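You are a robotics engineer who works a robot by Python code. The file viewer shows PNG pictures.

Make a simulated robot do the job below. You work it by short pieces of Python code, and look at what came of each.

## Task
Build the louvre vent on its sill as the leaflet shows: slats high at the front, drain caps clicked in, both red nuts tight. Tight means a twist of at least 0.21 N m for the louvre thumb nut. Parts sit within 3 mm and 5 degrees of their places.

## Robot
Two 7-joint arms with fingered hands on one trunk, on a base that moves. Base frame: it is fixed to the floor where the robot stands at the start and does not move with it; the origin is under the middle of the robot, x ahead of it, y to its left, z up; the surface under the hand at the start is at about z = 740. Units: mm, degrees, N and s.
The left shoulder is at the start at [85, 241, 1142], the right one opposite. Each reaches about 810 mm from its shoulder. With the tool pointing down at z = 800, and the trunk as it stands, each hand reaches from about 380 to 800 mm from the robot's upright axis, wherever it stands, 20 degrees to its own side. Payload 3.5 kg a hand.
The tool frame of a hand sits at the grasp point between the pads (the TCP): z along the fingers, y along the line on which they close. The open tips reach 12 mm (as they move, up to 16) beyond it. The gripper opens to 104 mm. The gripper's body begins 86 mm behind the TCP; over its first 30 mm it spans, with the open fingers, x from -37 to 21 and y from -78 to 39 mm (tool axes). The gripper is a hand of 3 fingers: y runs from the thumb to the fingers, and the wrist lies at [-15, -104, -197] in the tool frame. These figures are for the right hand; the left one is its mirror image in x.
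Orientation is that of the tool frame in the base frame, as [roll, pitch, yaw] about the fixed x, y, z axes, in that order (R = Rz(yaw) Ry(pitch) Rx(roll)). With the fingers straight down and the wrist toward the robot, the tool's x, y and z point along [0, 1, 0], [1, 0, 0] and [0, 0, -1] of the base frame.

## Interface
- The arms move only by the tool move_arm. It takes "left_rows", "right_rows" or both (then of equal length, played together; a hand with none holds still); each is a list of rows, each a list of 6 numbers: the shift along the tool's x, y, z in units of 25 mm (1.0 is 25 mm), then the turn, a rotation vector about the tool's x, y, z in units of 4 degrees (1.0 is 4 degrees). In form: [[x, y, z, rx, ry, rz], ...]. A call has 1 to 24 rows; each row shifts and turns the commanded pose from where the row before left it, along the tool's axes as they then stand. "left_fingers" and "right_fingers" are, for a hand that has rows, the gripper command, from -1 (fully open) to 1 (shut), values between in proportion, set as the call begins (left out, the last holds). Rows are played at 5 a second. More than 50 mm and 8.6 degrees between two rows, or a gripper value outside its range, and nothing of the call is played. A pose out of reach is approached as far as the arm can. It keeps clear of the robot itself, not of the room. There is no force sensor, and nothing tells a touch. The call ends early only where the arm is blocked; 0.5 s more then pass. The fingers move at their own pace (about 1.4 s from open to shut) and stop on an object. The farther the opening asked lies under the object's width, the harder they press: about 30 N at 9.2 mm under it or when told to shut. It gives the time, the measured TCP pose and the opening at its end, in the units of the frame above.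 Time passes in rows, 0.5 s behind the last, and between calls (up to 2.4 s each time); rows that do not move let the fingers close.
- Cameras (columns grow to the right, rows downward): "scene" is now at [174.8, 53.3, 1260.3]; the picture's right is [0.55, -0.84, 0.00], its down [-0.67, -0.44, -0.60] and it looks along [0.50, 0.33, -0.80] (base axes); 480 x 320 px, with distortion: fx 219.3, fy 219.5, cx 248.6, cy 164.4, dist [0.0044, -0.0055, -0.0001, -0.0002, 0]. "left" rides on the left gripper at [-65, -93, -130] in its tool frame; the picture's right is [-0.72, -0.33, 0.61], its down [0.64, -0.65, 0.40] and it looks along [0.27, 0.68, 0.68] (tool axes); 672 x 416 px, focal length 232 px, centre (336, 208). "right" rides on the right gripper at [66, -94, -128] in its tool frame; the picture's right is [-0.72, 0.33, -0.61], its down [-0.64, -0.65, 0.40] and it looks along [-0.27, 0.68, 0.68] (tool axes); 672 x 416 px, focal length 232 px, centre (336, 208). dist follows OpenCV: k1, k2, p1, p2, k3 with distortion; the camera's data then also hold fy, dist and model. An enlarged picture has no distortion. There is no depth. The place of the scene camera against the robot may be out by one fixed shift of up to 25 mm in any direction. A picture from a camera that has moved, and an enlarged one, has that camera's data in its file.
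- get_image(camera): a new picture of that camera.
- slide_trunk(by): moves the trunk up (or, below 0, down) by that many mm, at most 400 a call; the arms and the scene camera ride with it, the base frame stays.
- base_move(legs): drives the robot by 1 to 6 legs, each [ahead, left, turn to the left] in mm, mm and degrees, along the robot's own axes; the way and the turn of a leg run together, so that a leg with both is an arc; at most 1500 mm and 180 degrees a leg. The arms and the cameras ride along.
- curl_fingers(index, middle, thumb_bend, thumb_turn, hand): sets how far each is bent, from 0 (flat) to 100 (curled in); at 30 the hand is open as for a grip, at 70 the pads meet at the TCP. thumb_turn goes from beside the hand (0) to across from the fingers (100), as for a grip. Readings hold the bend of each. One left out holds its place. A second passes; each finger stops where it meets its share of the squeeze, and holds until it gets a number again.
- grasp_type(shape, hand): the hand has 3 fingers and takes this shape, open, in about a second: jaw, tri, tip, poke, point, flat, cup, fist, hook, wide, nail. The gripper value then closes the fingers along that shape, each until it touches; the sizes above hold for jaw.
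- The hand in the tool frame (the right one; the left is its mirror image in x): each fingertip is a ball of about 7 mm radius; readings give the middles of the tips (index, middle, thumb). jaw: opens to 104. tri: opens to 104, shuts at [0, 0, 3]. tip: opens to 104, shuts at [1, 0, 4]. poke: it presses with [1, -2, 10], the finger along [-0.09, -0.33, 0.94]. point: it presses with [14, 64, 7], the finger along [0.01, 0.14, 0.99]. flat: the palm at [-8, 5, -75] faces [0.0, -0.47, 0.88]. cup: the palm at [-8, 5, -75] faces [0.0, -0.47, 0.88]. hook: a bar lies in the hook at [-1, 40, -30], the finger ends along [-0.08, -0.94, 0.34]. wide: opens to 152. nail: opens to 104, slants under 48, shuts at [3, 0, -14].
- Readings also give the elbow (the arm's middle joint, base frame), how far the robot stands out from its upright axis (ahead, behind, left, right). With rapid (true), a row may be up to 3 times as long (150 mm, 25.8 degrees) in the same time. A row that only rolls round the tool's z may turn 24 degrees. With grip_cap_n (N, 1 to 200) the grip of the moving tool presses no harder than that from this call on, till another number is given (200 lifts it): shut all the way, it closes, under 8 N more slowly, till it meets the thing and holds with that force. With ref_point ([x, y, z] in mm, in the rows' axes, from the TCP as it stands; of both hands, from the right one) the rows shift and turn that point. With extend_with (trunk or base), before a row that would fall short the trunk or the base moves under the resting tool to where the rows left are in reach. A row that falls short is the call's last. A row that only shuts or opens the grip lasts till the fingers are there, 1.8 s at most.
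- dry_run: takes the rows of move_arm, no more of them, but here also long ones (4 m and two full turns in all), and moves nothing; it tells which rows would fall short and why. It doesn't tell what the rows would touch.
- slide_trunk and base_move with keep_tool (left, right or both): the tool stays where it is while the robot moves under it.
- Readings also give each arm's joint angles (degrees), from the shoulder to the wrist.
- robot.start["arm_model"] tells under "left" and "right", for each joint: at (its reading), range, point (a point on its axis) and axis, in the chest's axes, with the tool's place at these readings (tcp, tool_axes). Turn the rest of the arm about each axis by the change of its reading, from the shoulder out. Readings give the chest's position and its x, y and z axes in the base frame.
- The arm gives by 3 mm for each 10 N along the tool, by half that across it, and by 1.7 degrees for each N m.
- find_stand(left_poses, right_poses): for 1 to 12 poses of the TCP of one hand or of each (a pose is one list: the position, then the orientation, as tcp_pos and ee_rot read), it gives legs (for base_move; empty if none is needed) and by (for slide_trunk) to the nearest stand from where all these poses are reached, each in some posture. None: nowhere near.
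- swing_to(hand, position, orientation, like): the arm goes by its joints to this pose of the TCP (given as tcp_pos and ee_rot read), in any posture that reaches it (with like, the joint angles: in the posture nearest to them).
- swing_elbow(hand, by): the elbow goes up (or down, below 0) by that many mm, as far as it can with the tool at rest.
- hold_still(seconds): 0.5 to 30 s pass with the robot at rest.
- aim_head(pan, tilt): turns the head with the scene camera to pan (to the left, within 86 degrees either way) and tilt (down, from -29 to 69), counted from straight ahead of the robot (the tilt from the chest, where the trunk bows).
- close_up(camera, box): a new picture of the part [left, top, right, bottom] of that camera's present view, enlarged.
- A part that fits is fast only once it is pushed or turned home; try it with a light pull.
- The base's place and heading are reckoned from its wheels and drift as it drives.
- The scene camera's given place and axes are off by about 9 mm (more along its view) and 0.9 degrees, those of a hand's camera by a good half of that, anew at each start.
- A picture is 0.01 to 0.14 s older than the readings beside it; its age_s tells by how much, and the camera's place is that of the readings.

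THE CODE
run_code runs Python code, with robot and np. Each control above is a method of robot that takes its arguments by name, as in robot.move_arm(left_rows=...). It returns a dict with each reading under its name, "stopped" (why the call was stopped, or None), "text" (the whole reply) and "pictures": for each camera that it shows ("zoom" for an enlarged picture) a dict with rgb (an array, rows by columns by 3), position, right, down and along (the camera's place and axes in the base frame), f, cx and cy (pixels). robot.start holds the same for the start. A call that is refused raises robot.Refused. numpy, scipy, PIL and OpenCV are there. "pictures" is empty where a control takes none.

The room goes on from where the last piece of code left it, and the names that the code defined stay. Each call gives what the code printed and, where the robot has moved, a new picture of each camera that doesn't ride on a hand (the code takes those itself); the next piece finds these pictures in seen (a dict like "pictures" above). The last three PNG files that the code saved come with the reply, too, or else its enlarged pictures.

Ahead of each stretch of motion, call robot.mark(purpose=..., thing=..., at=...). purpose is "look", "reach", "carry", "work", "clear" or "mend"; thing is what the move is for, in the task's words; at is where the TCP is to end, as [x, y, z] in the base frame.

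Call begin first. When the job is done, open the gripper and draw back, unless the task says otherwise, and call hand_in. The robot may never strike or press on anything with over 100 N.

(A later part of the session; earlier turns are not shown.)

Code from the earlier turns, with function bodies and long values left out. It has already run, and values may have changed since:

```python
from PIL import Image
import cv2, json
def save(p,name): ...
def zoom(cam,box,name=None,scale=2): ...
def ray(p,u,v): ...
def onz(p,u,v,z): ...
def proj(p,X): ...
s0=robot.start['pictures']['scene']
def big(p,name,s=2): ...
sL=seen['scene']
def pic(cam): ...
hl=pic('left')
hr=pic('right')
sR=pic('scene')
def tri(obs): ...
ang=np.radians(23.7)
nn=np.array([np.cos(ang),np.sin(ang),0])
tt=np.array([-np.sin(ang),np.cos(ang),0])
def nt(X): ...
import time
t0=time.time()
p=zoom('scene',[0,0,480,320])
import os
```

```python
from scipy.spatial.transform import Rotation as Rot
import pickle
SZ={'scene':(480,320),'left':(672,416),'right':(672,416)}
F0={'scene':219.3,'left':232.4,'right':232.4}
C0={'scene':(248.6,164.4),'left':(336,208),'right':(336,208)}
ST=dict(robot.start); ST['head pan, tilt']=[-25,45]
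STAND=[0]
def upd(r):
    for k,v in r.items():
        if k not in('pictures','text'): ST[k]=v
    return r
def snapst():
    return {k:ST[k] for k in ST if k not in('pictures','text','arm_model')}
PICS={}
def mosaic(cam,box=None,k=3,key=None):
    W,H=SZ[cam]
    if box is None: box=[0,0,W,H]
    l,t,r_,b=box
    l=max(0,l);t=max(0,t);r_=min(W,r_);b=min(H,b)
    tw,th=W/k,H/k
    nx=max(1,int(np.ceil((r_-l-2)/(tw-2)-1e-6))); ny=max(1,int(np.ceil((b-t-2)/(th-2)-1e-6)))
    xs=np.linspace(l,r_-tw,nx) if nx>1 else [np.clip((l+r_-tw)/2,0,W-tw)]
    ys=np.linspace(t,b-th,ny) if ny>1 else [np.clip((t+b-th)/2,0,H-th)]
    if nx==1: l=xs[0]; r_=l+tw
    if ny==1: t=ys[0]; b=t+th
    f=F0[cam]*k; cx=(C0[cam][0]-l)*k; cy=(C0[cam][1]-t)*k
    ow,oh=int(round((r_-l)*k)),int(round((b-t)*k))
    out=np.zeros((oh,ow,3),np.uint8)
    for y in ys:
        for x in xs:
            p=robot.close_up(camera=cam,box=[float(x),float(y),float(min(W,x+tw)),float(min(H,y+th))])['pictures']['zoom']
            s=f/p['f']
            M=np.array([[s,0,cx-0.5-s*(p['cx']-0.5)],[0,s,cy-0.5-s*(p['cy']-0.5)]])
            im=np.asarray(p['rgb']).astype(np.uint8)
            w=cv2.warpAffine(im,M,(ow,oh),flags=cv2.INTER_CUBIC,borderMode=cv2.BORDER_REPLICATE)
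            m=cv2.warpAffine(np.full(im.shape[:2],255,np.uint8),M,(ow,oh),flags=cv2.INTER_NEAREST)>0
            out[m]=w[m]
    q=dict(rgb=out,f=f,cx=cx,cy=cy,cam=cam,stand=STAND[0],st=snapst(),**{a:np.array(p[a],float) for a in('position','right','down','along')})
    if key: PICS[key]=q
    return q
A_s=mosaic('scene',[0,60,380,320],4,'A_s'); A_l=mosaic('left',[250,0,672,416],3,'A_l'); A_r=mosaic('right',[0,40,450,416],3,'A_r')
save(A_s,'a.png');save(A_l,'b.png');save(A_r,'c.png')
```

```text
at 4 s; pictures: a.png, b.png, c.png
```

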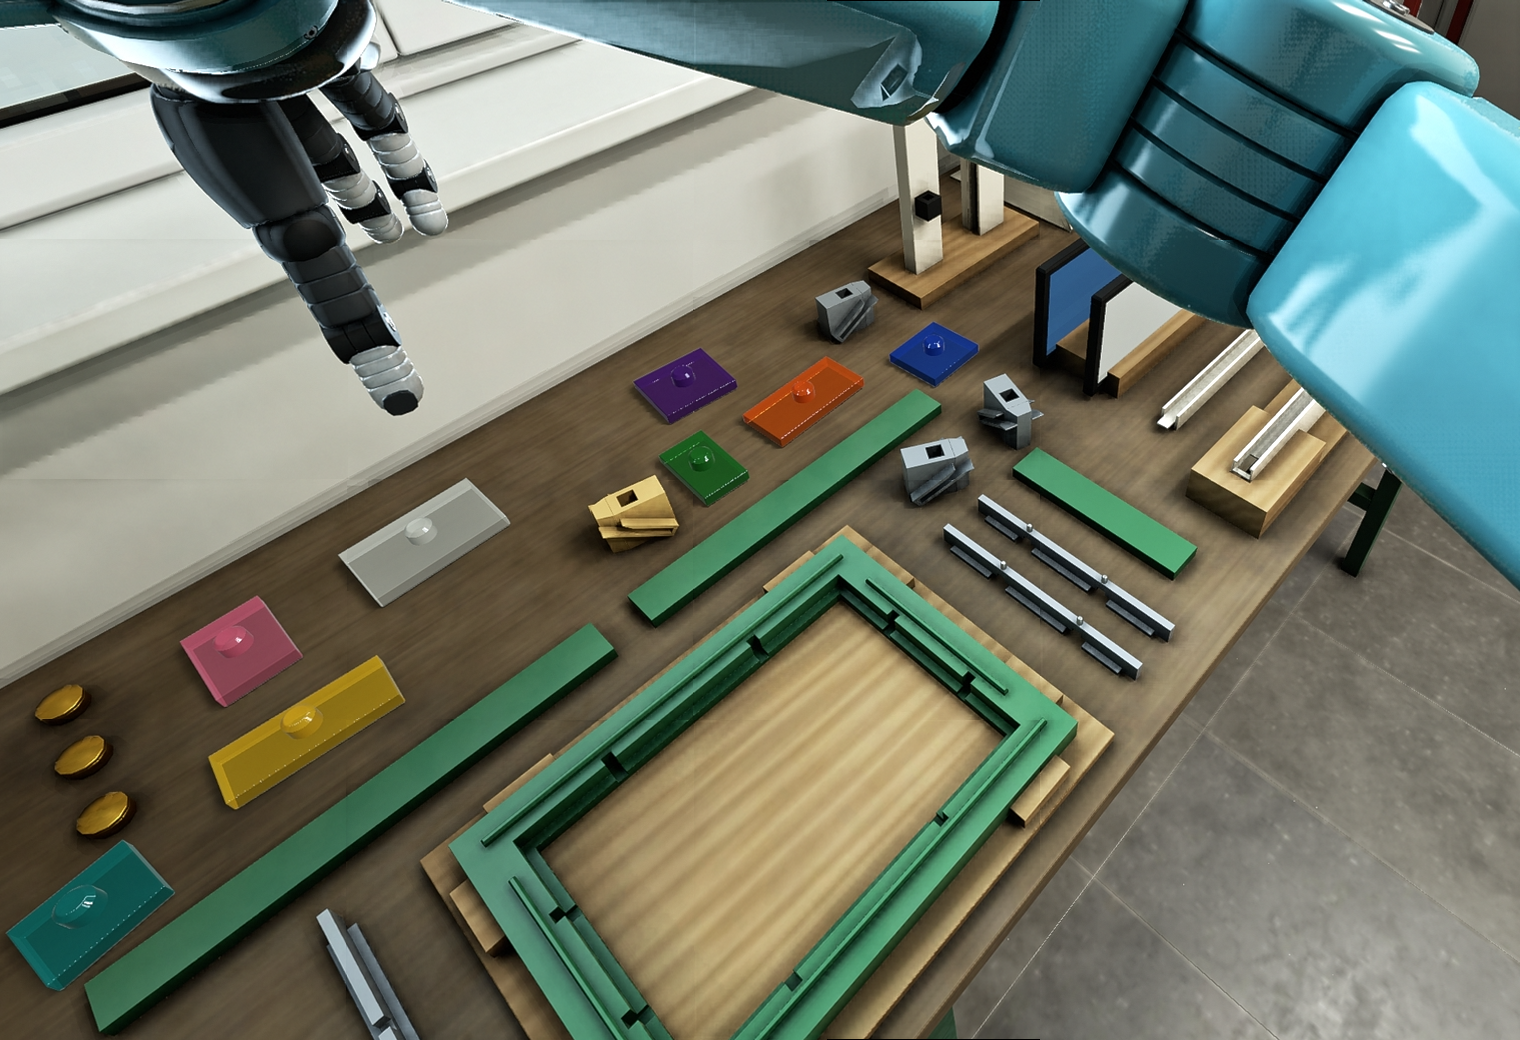

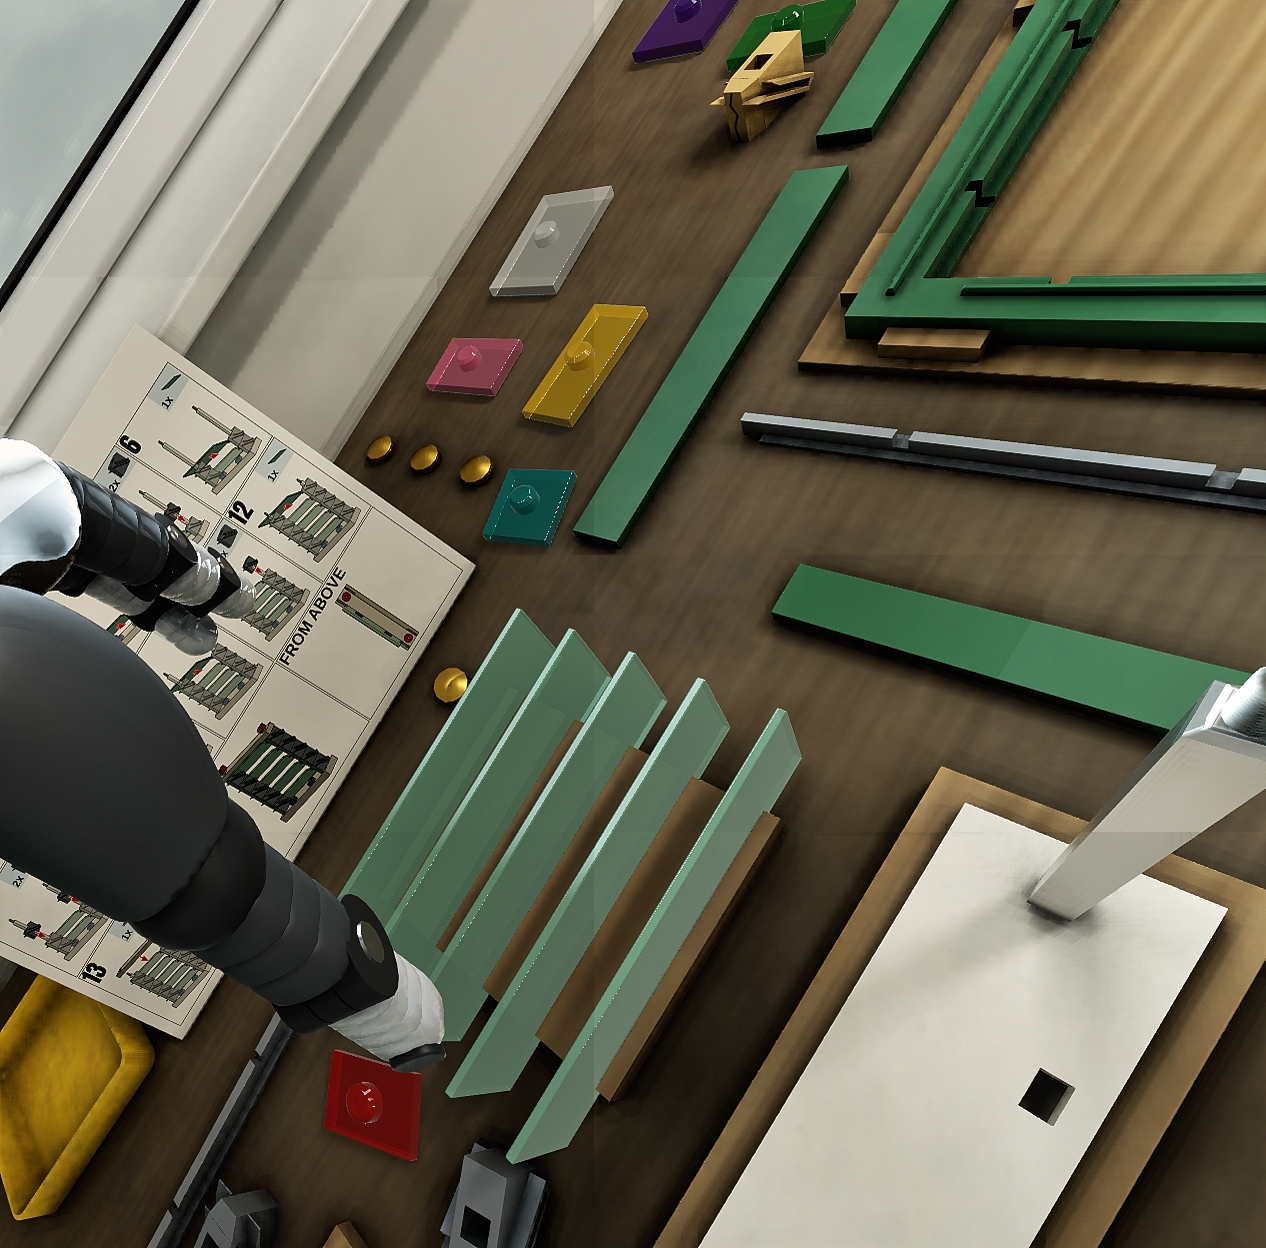

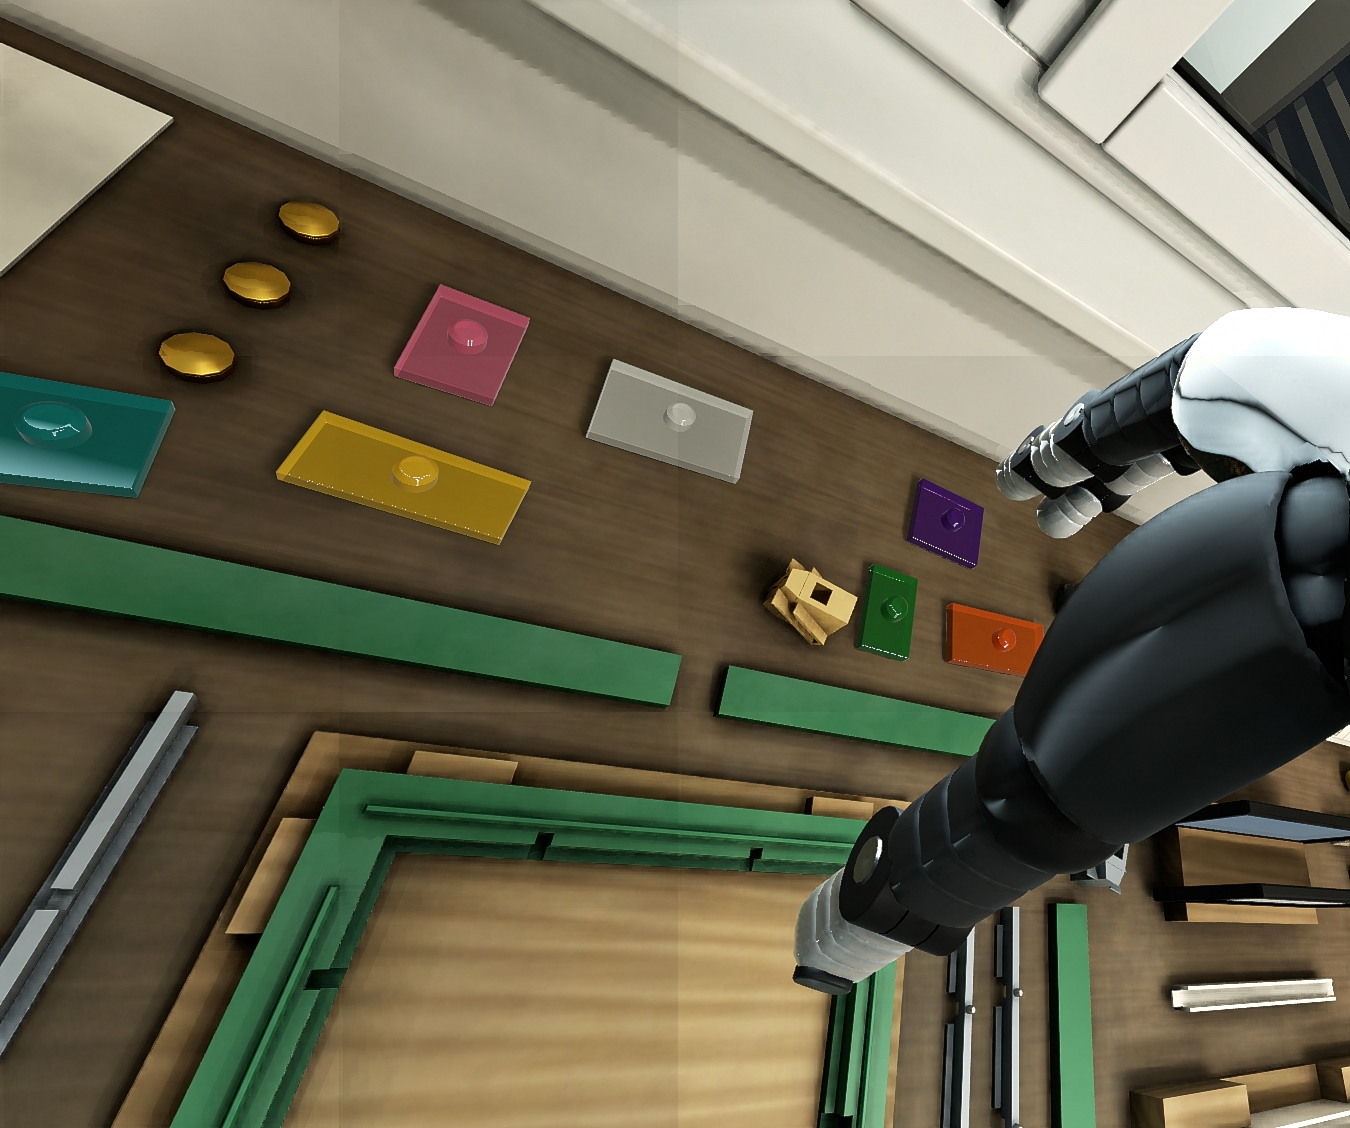

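```python
def crop(p,box,name,s=2,pts=None,grid=None):
    l,t,r_,b=[int(round(x)) for x in box]
    im=Image.fromarray(p['rgb']).crop((l,t,r_,b)); im=im.resize((int(im.width*s),int(im.height*s)),Image.LANCZOS)
    im.save(name)
q=mosaic('scene',[195,125,275,190],6,'A_s2')
crop(q,[0,0,q['rgb'].shape[1],q['rgb'].shape[0]],'a.png',3)
q=zoom('left',[460,0,540,50],'b.png',2)
q=zoom('right',[230,210,310,260],'c.png',2)
```

```text
at 4 s; pictures: a.png, b.png, c.png
```

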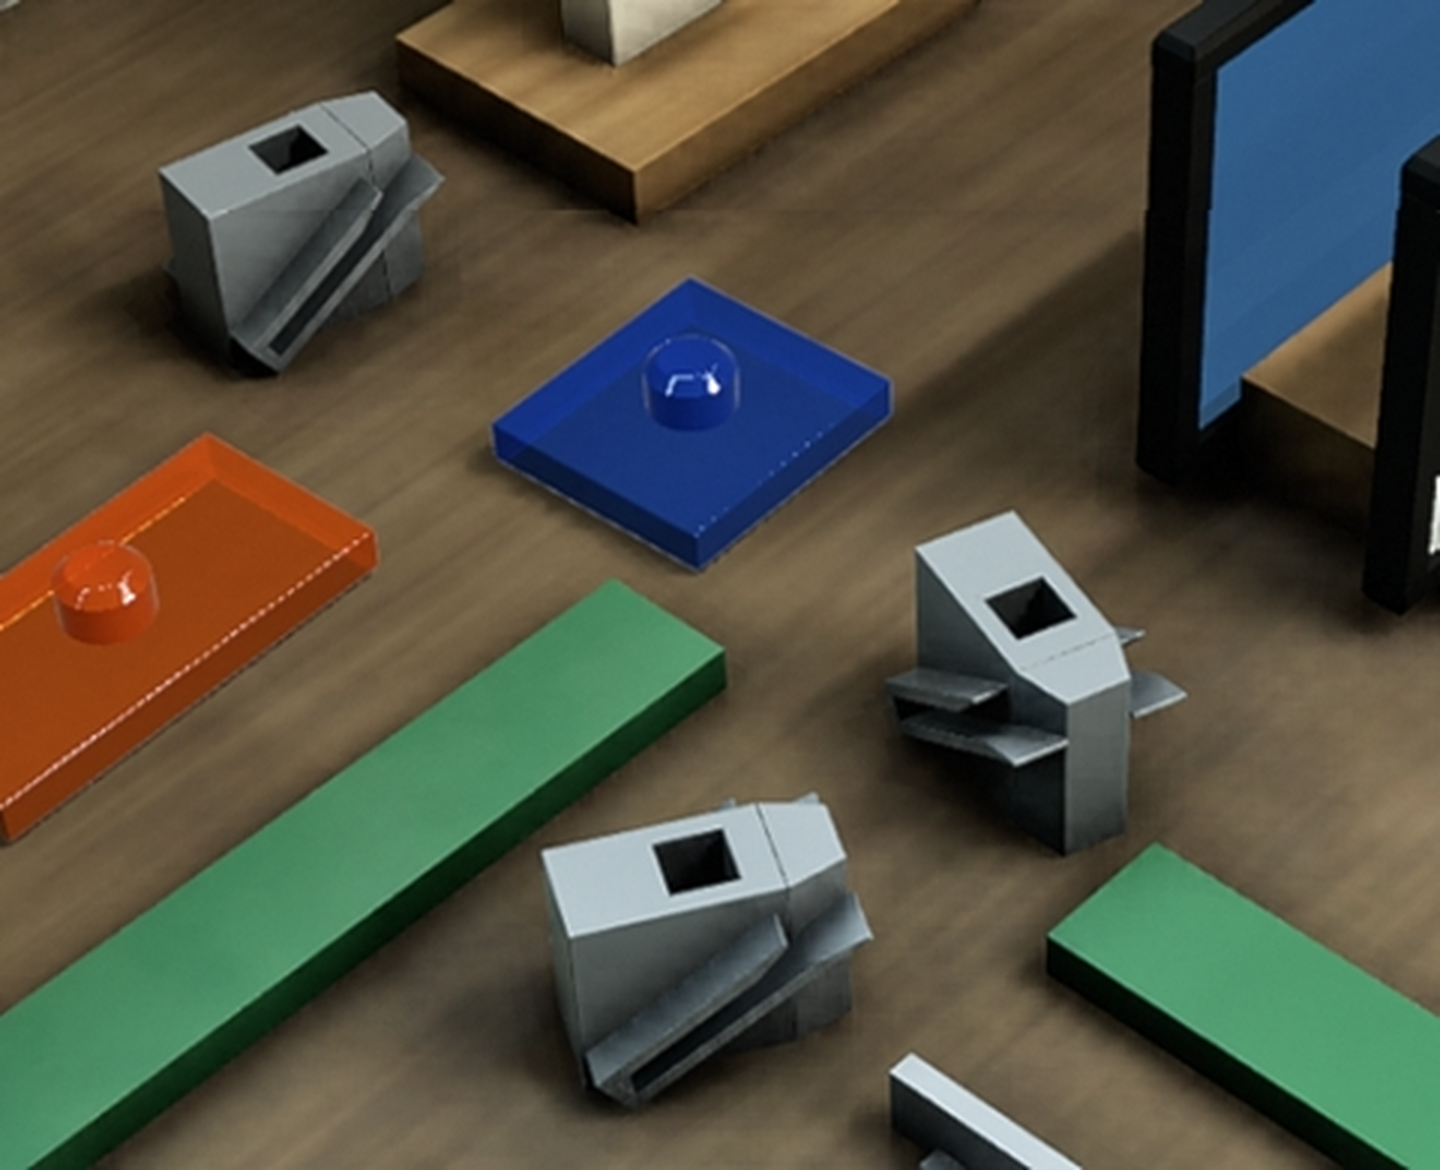

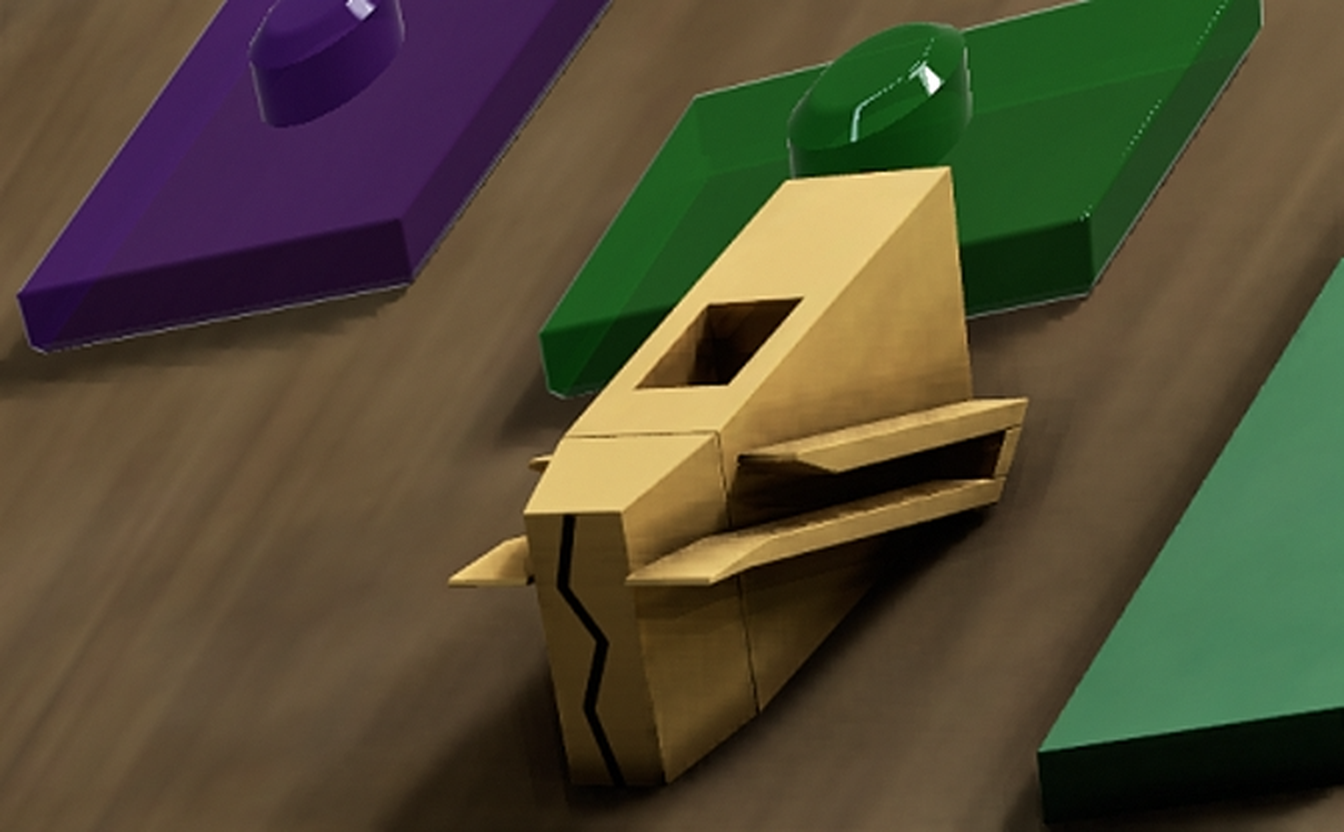

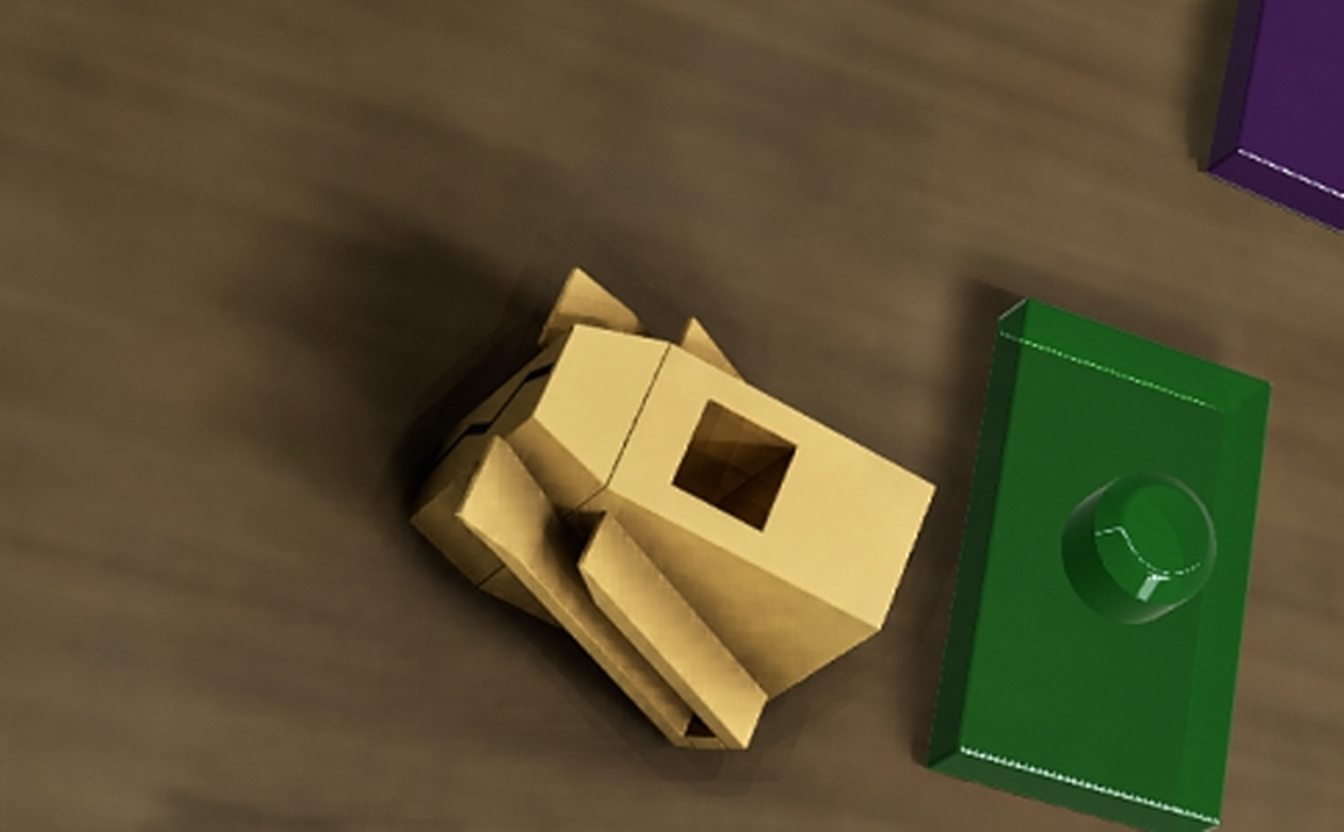

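```python
from scipy.optimize import least_squares
def undist(p):
    return p
for key,p,cam in (('s0',s0,'scene'),('sL',sL,'scene')):
    q=dict(p); q['cam']=cam; q['stand']=0; q['st']=dict(robot.start); PICS[key]=q
qb=robot.close_up(camera='left',box=[460,0,540,50])['pictures']['zoom']; qc=robot.close_up(camera='right',box=[230,210,310,260])['pictures']['zoom']
def scaled(p,s,cam):
    q=dict(p); q['f']=p['f']*s;q['cx']=p['cx']*s;q['cy']=p['cy']*s
    q['rgb']=cv2.resize(np.asarray(p['rgb']).astype(np.uint8),None,fx=s,fy=s,interpolation=cv2.INTER_CUBIC); q['cam']=cam; q['stand']=STAND[0]; q['st']=snapst(); return q
PICS['A_l2']=scaled(qb,2,'left'); PICS['A_r2']=scaled(qc,2,'right')
PICS['A_s2']=scaled(PICS['A_s2'],3,'scene')
OBS={}
def ob(name,**kw):
    OBS.setdefault(name,{}).update(kw)
ob('g1fr',A_s=(592,624),A_l=(793,171),A_r=(682,656),s0=(985/3,508/3))
ob('g1nr',A_s=(617,649),A_l=(848,166),A_r=(669,705))
ob('g1fl',A_s=(85,985),A_l=(575,529),s0=(690/3,467/3),sL=(1055/3,645/3))
ob('g1nl',A_s=(103,1023),A_l=(620,540))
ob('g2fl',A_s=(628,595),A_l=(817,135),A_r=(729,666))
ob('g2nl',A_s=(652,620),A_l=(870,128),A_r=(720,714))
ob('frfl',A_s=(449,845),A_l=(845,316),A_r=(342,769),s0=(843/3,552/3),sL=(1200/3,843/3))
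ob('bdfl',A_s=(420,861),A_l=(799,362),A_r=(315,731),s0=(824/3,546/3),sL=(1173/3,818/3))
ob('raill',A_s=(317,916),A_l=(741,420),A_r=(175,690))
ob('yh1',A_l2=(784,181),A_r2=(936,486),A_s=(657,475))
ob('yh2',A_l2=(948,167),A_r2=(881,628),A_s=(667,497))
ob('yh3',A_l2=(524,513),A_r2=(574,324),A_s=(588,507))
ob('yh4',A_l2=(621,513),A_r2=(533,416))
ob('yh5',A_l2=(567,437),A_r2=(670,343))
ob('yh6',A_l2=(719,432),A_r2=(608,485))
ob('yb1',A_l2=(708,303),A_r2=(797,446))
ob('yb2',A_l2=(804,296),A_r2=(763,531))
ob('yb3',A_l2=(729,385),A_r2=(672,485))
ob('yb4',A_l2=(635,389),A_r2=(708,399))
ob('ynb',A_l2=(664,783),A_r2=(410,518))
ob('yl1',A_l2=(712,581),A_r2=(458,513))
ob('yl2',A_l2=(628,581),A_r2=(497,436))
ob('yl3',A_l2=(449,582),A_r2=(577,267))
ob('yu1',A_l2=(836,471),A_r2=(580,564))
ob('yu2',A_l2=(739,459),A_r2=(606,511))
ob('yu3',A_l2=(1027,398),A_r2=(747,748))
ob('yu4',A_l2=(972,400),A_r2=(767,697))
ob('gp1',A_l2=(541,333),A_r2=(1025,298),A_s=(658,453))
ob('gp2',A_l2=(1088,215),A_r2=(962,748))
ob('sillFR',A_l=(965,803),s0=(530/3,658/3),sL=(822/3,733/3))
ob('sillNR',A_l=(1226,908),s0=(500/3,739/3),sL=(763/3,787/3))
ob('g3fl',A_l=(772,610),s0=(643/3,573/3),sL=(958/3,718/3))
ob('g3fr',A_l=(801,564),s0=(676/3,575/3),sL=(987/3,742/3))
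ob('leafR',A_l=(474,566),s0=(660/3,423/3),sL=(1041/3,584/3))
ob('leafback',A_r=(173,119),s0=(700/3,319/3),sL=(1129/3,500/3))
ob('slat1R',A_l=(780,709),s0=(540/3,558/3),sL=(875/3,648/3))
ob('slat5R',A_l=(518,609),s0=(591/3,436/3),sL=(973/3,565/3))
CAL={'scene':np.zeros(9),'left':np.zeros(6),'right':np.zeros(6)}
STANDS={0:np.zeros(3)}
def campose(p,cal=None,stands=None):
    cal=cal or CAL; stands=stands or STANDS
    R=np.stack([p['right'],p['down'],p['along']],1).astype(float)
    U,_,Vt=np.linalg.svd(R); R=U@Vt
    c=cal[p['cam']]
    o=np.array(p['position'],float)+R@c[3:6]
    xyh=p['st']['robot x, y, heading']
    if p['cam']=='scene': o=o+Rot.from_euler('z',xyh[2],degrees=True).as_matrix()@c[6:9]
    R=R@Rot.from_rotvec(np.radians(c[:3])).as_matrix()
    s=stands.get(p['stand'],np.zeros(3))
    Rz=Rot.from_euler('z',s[2],degrees=True).as_matrix(); b=np.array([xyh[0],xyh[1],0])
    return Rz@(o-b)+b+np.array([s[0],s[1],0]),Rz@R
def nrm(p,u,v):
    f=p['f']; fy=p.get('fy',f)
    if p.get('dist') is not None:
        K=np.array([[f,0,p['cx']],[0,fy,p['cy']],[0,0,1.]])
        return cv2.undistortPoints(np.array([[[u,v]]],float),K,np.array(p['dist'],float))[0,0]
    return np.array([(u-p['cx'])/f,(v-p['cy'])/fy])
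def cray(p,u,v):
    o,R=campose(p); x=nrm(p,u,v); d=R@np.array([x[0],x[1],1]); return o,d/np.linalg.norm(d)
def cz(p,u,v,z):
    o,d=cray(p,u,v); return o+d*(z-o[2])/d[2]
def cproj(p,X,pose=None):
    o,R=pose or campose(p); Y=(np.asarray(X,float)-o)@R
    return np.stack([p['cx']+p['f']*Y[...,0]/Y[...,2],p['cy']+p.get('fy',p['f'])*Y[...,1]/Y[...,2]],-1)
def ctri(obs):
    A=np.zeros((3,3));b=np.zeros(3)
    R=[cray(PICS[k] if isinstance(k,str) else k,*uv) for k,uv in obs]
    for o,d in R:
        M=np.eye(3)-np.outer(d,d);A+=M;b+=M@o
    X=np.linalg.solve(A,b)
    return X,[round(float(np.linalg.norm(np.cross(X-o,d))),2) for o,d in R]
def bundle1():
    names=list(OBS); X0=np.array([ctri(list(OBS[n].items()))[0] for n in names])
    O=[(i,k,nrm(PICS[k],*uv),min(PICS[k]['f'],1400)/1.2 if PICS[k]['f']>300 else 219/0.6) for i,n in enumerate(names) for k,uv in OBS[n].items()]
    keys=set(o[1] for o in O)
    def unpack(x): return {'scene':x[:9],'left':x[9:15],'right':x[15:21]},x[21:].reshape(-1,3)
    pri=np.array([.6]*3+[5,5,8]+[12]*3+([.35]*3+[3,3,4])*2)
    def res(x):
        cal,X=unpack(x); P={k:campose(PICS[k],cal) for k in keys}; out=[]
        for i,k,xy,w in O:
            o,R=P[k]; Y=(X[i]-o)@R; out+=list((Y[:2]/Y[2]-xy)*w)
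        return np.r_[out,x[:21]/pri]
    s=least_squares(res,np.r_[CAL['scene'],CAL['left'],CAL['right'],X0.ravel()],loss='soft_l1')
    cal,X=unpack(s.x); r=res(s.x)
    for j,(i,k,xy,w) in enumerate(O):
        if np.hypot(r[2*j],r[2*j+1])>2.5: print('bad',names[i],k,r[2*j:2*j+2].round(1))
    print('rms',np.sqrt(np.mean(r[:-21]**2)))
    print('sd',np.sqrt(np.diag(np.linalg.inv(s.jac.T@s.jac)))[:21].round(2))
    return cal,dict(zip(names,X))
np.set_printoptions(suppress=True,linewidth=160,precision=2)
cal,LM=bundle1(); print(cal); CAL.update(cal)
for n in LM: print(n,LM[n].round(1))
save(PICS['A_r2'],'a.png')
```

```text
bad yh2 A_s [-0.7 -4.1]
bad yu1 A_r2 [0.  9.5]
rms 0.902179630104035
sd [0.24 0.3  0.2  2.29 4.43 3.72 4.3  4.74 5.68 0.29 0.32 0.23 2.6  2.94 3.08 0.27 0.3  0.26 2.85 2.58 3.39]
{'scene': array([ 0.23, -0.41,  0.04,  1.59, -3.72, -2.9 ,  7.43, 12.95, 15.76]), 'left': array([ 0.09, -0.29,  0.18,  0.3 ,  0.44, -0.1 ]), 'right': array([-0.  , -0.1 ,  0.37,  0.27,  0.49,  0.66])}
g1fr [619.   82.4 767.7]
g1nr [591.5  70.  766.6]
g1fl [503.  346.4 770.3]
g1nl [477.6 333.5 770.2]
g2fl [629.9  55.7 769.2]
g2nl [603.3  43.5 767.8]
frfl [489.9 168.1 785.3]
bdfl [498.7 190.6 765.7]
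raill [487.1 238.3 773.2]
yh1 [708.5  15.1 798.2]
yh2 [688.   11.5 798.1]
yh3 [695.3  64.  799.1]
yh4 [682.9  61.1 797.9]
yh5 [701.2  52.9 798.6]
yh6 [681.3  49.  798.2]
yb1 [700.7  32.9 798.7]
yb2 [688.6  30.5 798.7]
yb3 [686.5  42.8 798.2]
yb4 [698.5  45.2 798.5]
ynb [682.9  61.2 758.7]
yl1 [671.4  60.2 789.5]
yl2 [682.5  62.  789.4]
yl3 [707.2  66.5 789.6]
yu1 [672.9  42.7 788.2]
yu2 [681.7  46.6 792.2]
yu3 [679.9  11.1 768.2]
yu4 [686.9  12.3 768.3]
gp1 [757.5  12.5 770.7]
gp2 [696.9 -13.2 769.5]
sillFR [267.1 328.8 782.5]
sillNR [205.5 302.4 783.8]
g3fl [384.4 311.4 767.8]
g3fr [395.3 284.7 769.4]
leafR [534.7 410.2 768.8]
leafback [708.8 484.2 758.7]
slat1R [320.5 357.1 835.6]
slat5R [440.4 408.7 835.5]
at 4 s; pictures: a.png
```

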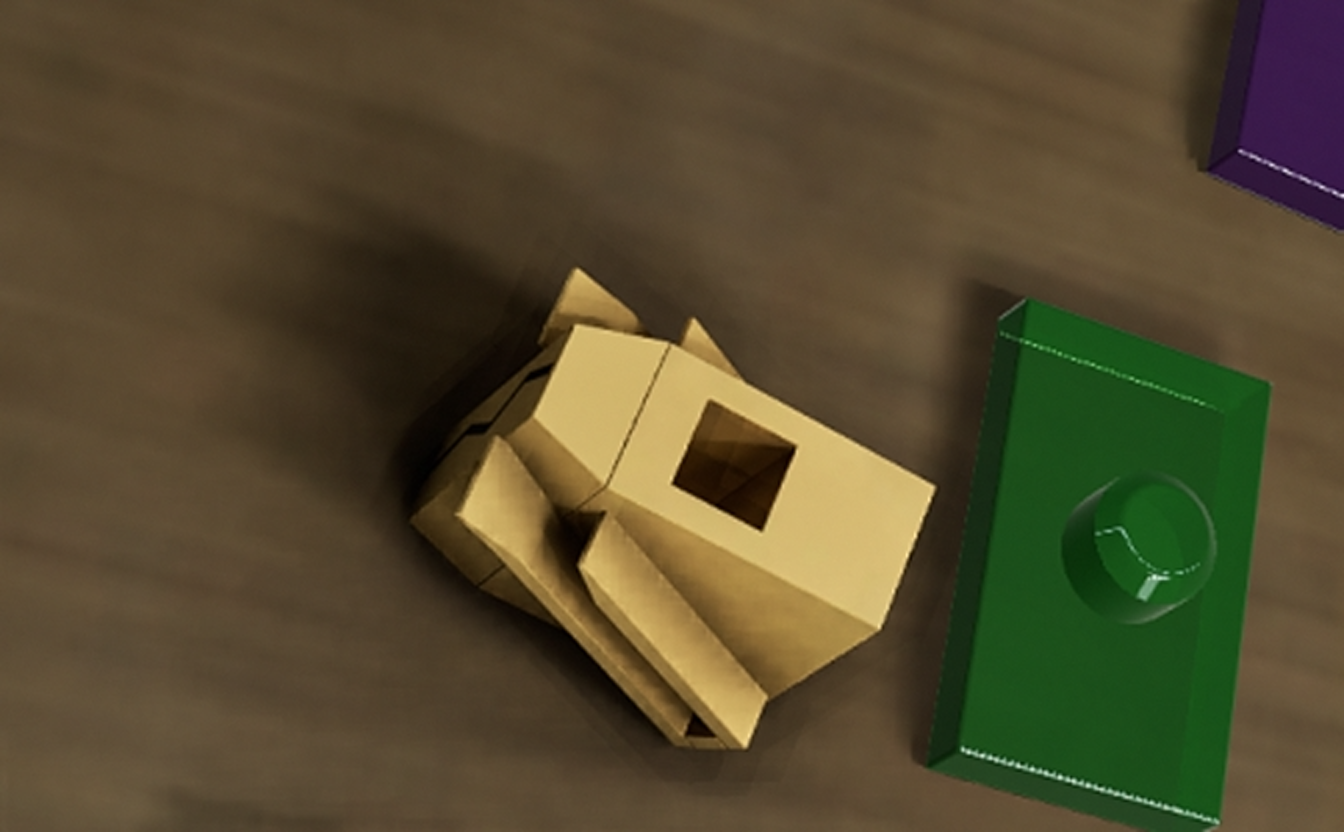

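```python
ZT=758.5
e=LM['sillFR']-LM['sillNR']; print('sill dir',np.degrees(np.arctan2(e[1],e[0])), np.linalg.norm(e))
P=PICS['s0']
for n,(u,v) in dict(corner=(228,260),wall2=(130,352),wall3=(10,465),e1=(120,745),e2=(700,848),e3=(1250,950),back=(700,315),back2=(1430,395),bar=(125,372),nut=(120,418)).items():
    print(n,nt(cz(P,u/3,v/3,ZT)))
P=PICS['A_s2']
for n,pts in dict(hR1=[(160,170),(210,215),(372,91),(406,117),(288,149)],hR2=[(542,850),(569,936),(822,803),(846,861),(697,861)],hR3=[(1014,511),(916,549),(1129,679),(1067,702),(1031,607)]).items():
    X=np.array([cz(P,u,v,ZT+40) for u,v in pts]); d=(X[2]+X[3]-X[0]-X[1])/2
    print(n,X[4].round(1),nt(X[4]),'nose dir (bench)',(np.degrees(np.arctan2(d[1],d[0]))-23.7)%360,np.linalg.norm(d))
# holder-frame coordinates from the yellow one
c=np.mean([LM['yb%d'%i] for i in (1,2,3,4)],0); ex=(LM['yh3']+LM['yh4']-LM['yh1']-LM['yh2']); ex[2]=0; ex/=np.linalg.norm(ex); ey=np.cross([0,0,1],ex)
for n in LM:
    if n[0]=='y': d=LM[n]-c; print(n,np.array([d@ex,d@ey,d[2]+40]).round(1))
AM=robot.start['arm_model']
def rv(a,ang):
    return Rot.from_rotvec(np.asarray(a)*np.radians(ang)).as_matrix()
def rodr(a,th):
    K=np.array([[0,-a[2],a[1]],[a[2],0,-a[0]],[-a[1],a[0],0]]); return np.eye(3)+np.sin(th)*K+(1-np.cos(th))*K@K
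AMn={h:dict(at=np.array(AM[h]['at']),rng=np.array(AM[h]['range']),pt=np.array(AM[h]['point']),ax=np.array([np.array(a)/np.linalg.norm(a) for a in AM[h]['axis']]),tcp=np.array(AM[h]['tcp']),R=np.array(AM[h]['tool_axes']).T) for h in('left','right')}
def fk(h,q,chest=None):
    m=AMn[h]; 
    if chest is None: chest=(np.array(ST['chest position']),np.array(ST['chest axes']).T)
    p,R=chest[0].copy(),chest[1].copy(); pts=[];axs=[]
    for i in range(7):
        pts.append(p+R@m['pt'][i]); axs.append(R@m['ax'][i])
        Ri=rodr(m['ax'][i],np.radians(q[i]-m['at'][i])); p=p+R@(m['pt'][i]-Ri@m['pt'][i]); R=R@Ri
    return p+R@m['tcp'],R@m['R'],np.array(pts),np.array(axs)
for h in('left','right'):
    T=fk(h,ST[h+'_joint angles']); print(T[0],ST[h+'_tcp_pos'],T[2][3],ST[h+'_elbow'],np.linalg.norm(T[2][3]-T[2][1]),np.linalg.norm(T[2][5]-T[2][3]))
```

```text
sill dir 23.20064894752358 67.0247050199844
corner [863. 827. 758.]
wall2 [672. 823. 758.]
wall3 [494. 820. 758.]
e1 [262. 495. 758.]
e2 [270.  35. 758.]
e3 [ 272. -330.  758.]
back [852. 162. 758.]
back2 [ 848. -673.  758.]
bar [640. 803. 758.]
nut [573. 754. 758.]
hR1 [ 866.5 -184.2  798.5] [ 719. -517.  798.] nose dir (bench) 259.4031957756849 49.435768905702645
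hR2 [ 641.2 -185.1  798.5] [ 513. -427.  798.] nose dir (bench) 238.04428094582897 49.33110725964007
hR3 [ 674.4 -264.6  798.5] [ 511. -513.  798.] nose dir (bench) 160.45490409239804 49.25907865678075
yh1 [-25.1 -10.6  39.7]
yh2 [-24.9  10.3  39.6]
yh3 [25.3 -6.5 40.5]
yh4 [24.8  6.2 39.4]
yh5 [ 13.3 -10.2  40.1]
yh6 [13.2 10.  39.6]
yb1 [-6.2 -6.1 40.2]
yb2 [-6.3  6.2 40.1]
yb3 [ 6.2  6.1 39.7]
yb4 [ 6.3 -6.2 40. ]
ynb [24.9  6.3  0.2]
yl1 [26.1 17.7 31. ]
yl2 [25.8  6.5 30.9]
yl3 [ 25.7 -18.6  31.1]
yu1 [ 8.5 19.4 29.7]
yu2 [10.7 10.1 33.7]
yu3 [-23.9  18.3   9.7]
yu4 [-23.9  11.2   9.8]
[ 307.14  477.3  1058.24] [306.4, 477.8, 1057.4] [  60.4   514.74 1015.37] [62.5, 514.8, 1017.3] 302.9861311890662 279.8795982135798
[ 544.23   45.85 1095.2 ] [544.7, 45.0, 1096.3] [ 384.98 -217.49 1175.47] [386.9, -219.2, 1176.1] 302.9296172061761 279.93931585230735
at 4 s; pictures: none, as the robot has not moved
```

```python
def Rz(a): return Rot.from_euler('z',a,degrees=True).as_matrix()
def Ry(a): return Rot.from_euler('y',a,degrees=True).as_matrix()
def Rx(a): return Rot.from_euler('x',a,degrees=True).as_matrix()
RD=np.array([[0,1,0],[1,0,0],[0,0,-1.]]).T
def Rhand(head,lean=0,pitch=0):
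    # head: direction (deg, base) of tool y ; lean>0: hand leans to the right of that direction ; pitch>0: fingers point forward
    return Rz(head)@Rx(lean)@Ry(-pitch)@RD
def logR(R): return Rot.from_matrix(R).as_rotvec()
def ik(h,p,R,q0,chest=None,it=60,center=0.0):
    m=AMn[h]; q=np.array(q0,float); lo,hi=m['rng'][:,0]+2,m['rng'][:,1]-2
    for _ in range(it):
        P,Rr,pts,axs=fk(h,q,chest)
        e=np.r_[p-P,200*logR(R@Rr.T)]
        J=np.r_[np.cross(axs,P-pts).T,200*axs.T]
        if np.linalg.norm(e)<0.3 and center==0: break
        w=np.ones(7)
        for k in range(2):
            Jw=J*w; Ji=Jw.T@np.linalg.inv(Jw@Jw.T+25*np.eye(6)); dq=np.degrees(w*(Ji@e))
            bad=((q<=lo+1e-6)&(dq<0))|((q>=hi-1e-6)&(dq>0))
            if not bad.any(): break
            w[bad]=0
        if center:
            z=-(q-(lo+hi)/2)/((hi-lo)/2); g=z**3*center*20
            dq+=(np.eye(7)-np.linalg.pinv(J)@J)@g
        dq*=min(1,20/max(1e-9,abs(dq).max())); q=np.clip(q+dq,lo,hi)
    P,Rr,pts,axs=fk(h,q,chest)
    return q,np.linalg.norm(np.r_[p-P,200*logR(R@Rr.T)]),pts
def chest_at(x,y,hd,dz=0):
    return Rz(hd)@np.array([62,0,1145.7+dz])+np.array([x,y,0]),Rz(hd)@Ry(10.4)
def B(n,t,z): return n*nn+t*tt+np.array([0,0,z])
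rng=np.random.default_rng(0)
def ikall(h,p,R,chest,N=8):
    out=[]
    for i in range(N):
        m=AMn[h]; q0=m['at'] if i==0 else m['rng'][:,0]+(0.15+0.7*rng.random(7))*(m['rng'][:,1]-m['rng'][:,0])
        q,e,pts=ik(h,p,R,q0,chest,it=50,center=0.6)
        if e<4:
            mg=np.min(np.minimum(q-m['rng'][:,0],m['rng'][:,1]-q))
            if not any(abs(q-o[1]).max()<15 for o in out): out.append((mg,q,pts))
    return sorted(out,key=lambda o:-o[0])
def rep(name,h,p,R,chest):
    o=ikall(h,p,R,chest)
    print(name,h,'|',' || '.join('m%.0f q%s el%s'%(a,q.round().astype(int).tolist(),nt(pts[3]).astype(int).tolist()) for a,q,pts in o[:2]) or 'NONE')
for st in ((-150,220),(-100,300)):
    b=B(st[0],st[1],0); ch=chest_at(b[0],b[1],23.7)
    print('stand',st)
    for z in (812,1045):
        for h,tp,le in (('right',235,40),('right',235,-35),('left',495,-40),('left',495,35),('left',235,-40)):
            rep('post t%d z%d lean%d'%(tp,z,le),h,B(348,tp,z),Rhand(23.7,le),ch)
ch=chest_at(3,-1,0)
rep('hR3','right',np.array([674,-265,786]),Rhand(160.5+23.7-180,40),ch)
rep('hR2','right',np.array([641,-185,786]),Rhand(238+23.7-180,-35),ch)
```

```text
stand (-150, 220)
post t235 z812 lean40 right | m35 q[38, 24, -51, 109, 22, -56, 73] el[79, -123, 898] || m6 q[48, 30, -64, 109, -158, 52, -94] el[109, -148, 932]
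post t235 z812 lean-35 right | m5 q[76, -10, -94, 73, 25, -110, 68] el[197, 63, 1022] || m3 q[44, -20, -53, 73, -35, -107, 31] el[98, 104, 922]
post t495 z812 lean-40 left | m40 q[38, 72, -52, 104, 91, -23, 26] el[2, 739, 1047] || m40 q[13, 51, -9, 104, 76, -48, 21] el[-30, 691, 949]
post t495 z812 lean35 left | m23 q[21, 5, -17, 116, -31, -92, -4] el[12, 480, 851] || m13 q[33, 28, -39, 116, -12, -102, 21] el[57, 584, 895]
post t235 z812 lean-40 left | m33 q[34, 27, -45, 111, 26, -56, 67] el[61, 577, 894]
post t235 z1045 lean40 right | m23 q[84, 32, -62, 121, 52, -74, 97] el[195, -157, 1078] || m23 q[98, 36, -78, 121, -125, 64, -75] el[193, -174, 1135]
post t235 z1045 lean-35 right | m8 q[124, -10, -101, 81, 75, -107, 72] el[201, 62, 1254]
post t495 z1045 lean-40 left | m29 q[66, 81, -43, 115, 98, -52, 45] el[0, 755, 1120] || m29 q[49, 75, -22, 115, 94, -59, 46] el[8, 749, 1089]
post t495 z1045 lean35 left | m7 q[118, 46, -95, 123, 58, -108, 57] el[151, 658, 1208] || m2 q[-30, 145, 47, 123, 72, -82, 69] el[115, 617, 1326]
post t235 z1045 lean-40 left | m21 q[80, 36, -57, 123, 54, -74, 92] el[179, 618, 1067] || m21 q[98, 42, -78, 123, -122, 61, -78] el[176, 640, 1136]
stand (-100, 300)
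post t235 z812 lean40 right | m20 q[16, 28, -29, 124, 29, -59, 56] el[34, -71, 874] || m20 q[27, 40, -45, 124, 26, -52, 73] el[71, -121, 915]
post t235 z812 lean-35 right | m7 q[21, -16, -43, 101, -54, -102, 11] el[57, 162, 867] || m3 q[88, 3, -109, 101, 42, -112, 89] el[276, 72, 1069]
post t495 z812 lean-40 left | m23 q[44, 72, -66, 121, 39, -22, 80] el[57, 819, 1050] || m23 q[20, 65, -37, 121, 50, -31, 61] el[29, 806, 1004]
post t495 z812 lean35 left | m19 q[14, -4, -28, 120, -46, -96, -2] el[27, 505, 845] || m2 q[79, 30, -101, 120, 24, -113, 76] el[235, 669, 1037]
post t235 z812 lean-40 left | m30 q[31, 15, -52, 114, 10, -63, 75] el[101, 599, 870]
post t235 z1045 lean40 right | m7 q[-38, 130, 55, 137, 55, -36, 124] el[153, -155, 1270] || m7 q[80, 50, -56, 137, 59, -72, 96] el[185, -157, 1083]
post t235 z1045 lean-35 right | m16 q[138, 2, -109, 108, -93, 99, -95] el[228, 76, 1318] || m10 q[132, 4, -105, 108, 83, -105, 85] el[242, 68, 1297]
post t495 z1045 lean-40 left | m10 q[80, 80, -58, 134, 83, -50, 70] el[56, 834, 1131] || m10 q[-10, 108, 23, 134, 89, -28, 73] el[43, 824, 1231]
post t495 z1045 lean35 left | m8 q[131, 30, -105, 127, 74, -107, 78] el[223, 667, 1274]
post t235 z1045 lean-40 left | m18 q[86, 23, -67, 126, 46, -82, 109] el[264, 633, 1083] || m18 q[104, 27, -84, 126, -130, 69, -59] el[263, 652, 1163]
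hR3 right | m37 q[59, 25, -21, 39, 80, -57, -14] el[138, -455, 977] || m24 q[82, 36, -104, 39, -18, 36, 148] el[143, -494, 1051]
hR2 right | m61 q[59, 38, -59, 80, 71, -39, -66] el[95, -488, 986] || m56 q[51, 33, -44, 80, 65, -47, -71] el[92, -466, 955]
at 4 s; pictures: none, as the robot has not moved
```

```python
P=PICS['A_s']
def height_at(P,base,u,v):
    o,d=cray(P,u,v); s=((base-o)[:2]@d[:2])/(d[:2]@d[:2]); return (o+s*d)[2]
for nme,b,t in (('blue',(1045,364),(1042,266)),('white',(1093,394),(1098,292))):
    X=cz(P,*b,ZT); print(nme,nt(X),height_at(P,X,*t))
print('green',nt(cz(P,1013,470,ZT+10)),nt(cz(P,1036,449,ZT+10)),'U',nt(cz(P,1160,420,ZT+10)),'blockU',nt(cz(P,1187,480,ZT+30)),nt(cz(P,1256,408,ZT+30)))
def Rof(e): return Rot.from_euler('xyz',e,degrees=True).as_matrix()
def meas(h): return np.array(ST[h+'_tcp_pos'],float),Rof(ST[h+'_ee_rot'])
CMD={h:meas(h) for h in('left','right')}
from scipy.spatial.transform import Slerp
def plan(h,wps,v=40,w=7.0,ease=(True,True),start=None,rnd=25,nmin=1):
    # wps: list of (p,R); returns list of poses, corners rounded
    P0=start or CMD[h]; ps=[np.array(P0[0],float)]+[np.array(a[0],float) for a in wps]; Rs=[P0[1]]+[a[1] if a[1] is not None else None for a in wps]
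    for i in range(1,len(Rs)):
        if Rs[i] is None: Rs[i]=Rs[i-1]
    seg=[max(np.linalg.norm(ps[i+1]-ps[i])/v,np.degrees(np.linalg.norm(logR(Rs[i].T@Rs[i+1])))/w,1e-3) for i in range(len(ps)-1)]
    T=np.r_[0,np.cumsum(seg)]; sl=Slerp(T,Rot.from_matrix(Rs)); ps=np.array(ps)
    def pos(s): return np.array([np.interp(s,T,ps[:,k]) for k in range(3)])
    tot=T[-1]; extra=(0.8*ease[0]+0.8*ease[1])*min(1,tot/2); n=max(nmin,int(np.ceil(tot+extra)))
    sp=np.ones(n)
    if n>=3:
        if ease[0]: sp[0]=.5
        if ease[1]: sp[-1]=.4
    if n>=6:
        if ease[0]: sp[1]=.85
        if ease[1]: sp[-2]=.8
    S=np.cumsum(sp)/sp.sum()*tot; out=[]
    for s in S:
        hw=min(rnd/v,s,tot-s); ss=np.linspace(s-hw,s+hw,7)
        out.append((np.mean([pos(x) for x in ss],0),sl(np.clip(s,0,tot)).as_matrix()))
    return out
def torows(P0,poses):
    rows=[];p,R=P0
    for p1,R1 in poses:
        rows.append([float(x) for x in np.r_[R.T@(p1-p)/25,np.degrees(logR(R.T@R1))/4]]); p,R=p1,R1
    return rows
def status(r=None):
    for h in('left','right'):
        p,R=meas(h); print(h,'tcp',p.round(1),'err',(p-CMD[h][0]).round(1),np.degrees(logR(R@CMD[h][1].T)).round(2),'open',ST[h+'_opening'],'elb',nt(np.array(ST[h+'_elbow'])),'q',np.round(ST[h+'_joint angles']).astype(int).tolist())
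def play(left=None,right=None,lf=None,rf=None,quiet=False,**kw):
    n=max(len(left or []),len(right or [])); L={'left':left,'right':right}
    for h in L:
        if L[h] is not None: L[h]=list(L[h])+[L[h][-1] if L[h] else CMD[h]]*(n-len(L[h]))
    nc=int(np.ceil(n/24)); cuts=np.linspace(0,n,nc+1).round().astype(int)
    for a,b in zip(cuts[:-1],cuts[1:]):
        args=dict(kw)
        for h,f in(('left',lf),('right',rf)):
            if L[h] is not None:
                args[h+'_rows']=torows(CMD[h],L[h][a:b])
                if f is not None: args[h+'_fingers']=float(f)
        r=upd(robot.move_arm(**args))
        for h in L:
            if L[h] is not None: CMD[h]=L[h][b-1]
        if r['stopped']:
            print('STOPPED',r['stopped']); print(r['text']); status(); raise RuntimeError('stopped')
    if not quiet: status()
    return r
def fing(o): return 1-2*o/104.
def dry(h,poses):
    out=[]
    if len(poses)>24: poses=[poses[i] for i in np.linspace(0,len(poses)-1,24).round().astype(int)]
    r=robot.dry_run(**{h+'_rows':torows(CMD[h],poses)}); return r['text']
hp=np.array([674.4,-264.6,ZT+28]); R3=Rhand(160.45+23.7-180,40)
path=plan('right',[(hp+[-15,0,75],R3)])
print(len(path),dry('right',path+plan('right',[(hp,R3)],start=path[-1])))
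```

```text
blue [ 541. -599.  758.] 867.3333535291608
white [ 483. -596.  758.] 870.3447302682492
green [ 472. -473.  768.] [ 473. -503.  768.] U [ 415. -598.  768.] blockU [ 354. -539.  788.] [ 354. -644.  788.]
12 every row is in reach
right fingertips at the last pose, as now bent (base frame): [[731.0, -253.0, 787.0], [732.0, -266.0, 775.0], [614.0, -267.0, 784.0]]
at 4 s; pictures: scene
```

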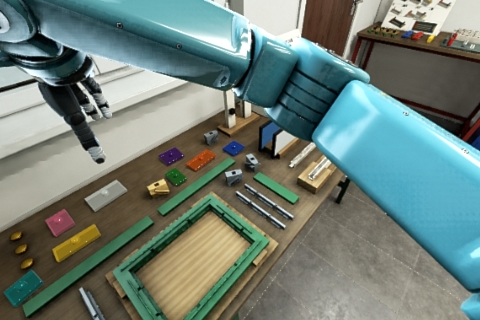

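```python
def leg_to(n,t,hd):
    x,y,h=ST['robot x, y, heading']; d=B(n,t,0)[:2]-np.array([x,y]); th=hd-h
    a=Rz(-(h+th/2))[:2,:2]@d; k=1 if abs(th)<1e-6 else np.radians(th/2)/np.sin(np.radians(th/2))
    return [float(a[0]*k),float(a[1]*k),float(th)]
leg=leg_to(-160,200,23.5); print(leg)
robot.mark(purpose='reach',thing='stand in front of the sill',at=B(143,679,1057).round().tolist())
r=upd(robot.base_move(legs=[leg])); print(r['text'])
STAND[0]=1; STANDS[1]=np.zeros(3)
r=upd(robot.aim_head(pan=24,tilt=46))
CMD={h:meas(h) for h in('left','right')}
B_s=mosaic('scene',None,3,'B_s'); save(B_s,'a.png')
big(pic('left'),'b.png'); big(pic('right'),'c.png')
```

```text
[-201.93487401878645, 165.44893258067498, 23.4]
time_s: 5.9
left_tcp_pos: [-132.2, 677.9, 1058.9]
left_ee_rot: [180.0, 0.0, 113.4]
left_opening: 103.7
left_shape: jaw
left_bend: [30.0, 30.0, 30.0, 97.0]
left_fingertips: [[-5.8, 58.0, 2.9], [11.3, 59.2, 3.4], [0.5, -59.6, 2.1]]
left_joint angles: [-4.6, 59.7, 71.2, 129.5, 84.9, -112.9, 11.3]
left_elbow: [-374.4, 611.6, 1016.3]
right_tcp_pos: [256.4, 376.8, 1096.5]
right_ee_rot: [-180.0, 0.1, 113.4]
right_opening: 103.4
right_shape: jaw
right_bend: [30.0, 30.0, 30.0, 97.0]
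right_fingertips: [[6.7, 58.8, 3.2], [-11.3, 59.4, 4.1], [0.3, -58.8, 2.8]]
right_joint angles: [104.5, 0.6, -65.6, 83.4, 53.0, -106.1, 70.1]
right_elbow: [214.6, 70.9, 1174.2]
trunk travel left (down, up): [-240.0, 514.0]
robot x, y, heading: [-225.7, 120.5, 23.3]
stands out: [621.0, 240.0, 577.0, 303.0]
chest position: [-165.5, 144.4, 1145.7]
chest axes: [[0.9026, 0.3905, -0.181], [-0.397, 0.9178, 0.0002], [0.1662, 0.0717, 0.9835]]
head pan, tilt: [-25.1, 45.0]
at 7 s; pictures: scene, a.png, b.png, c.png
```

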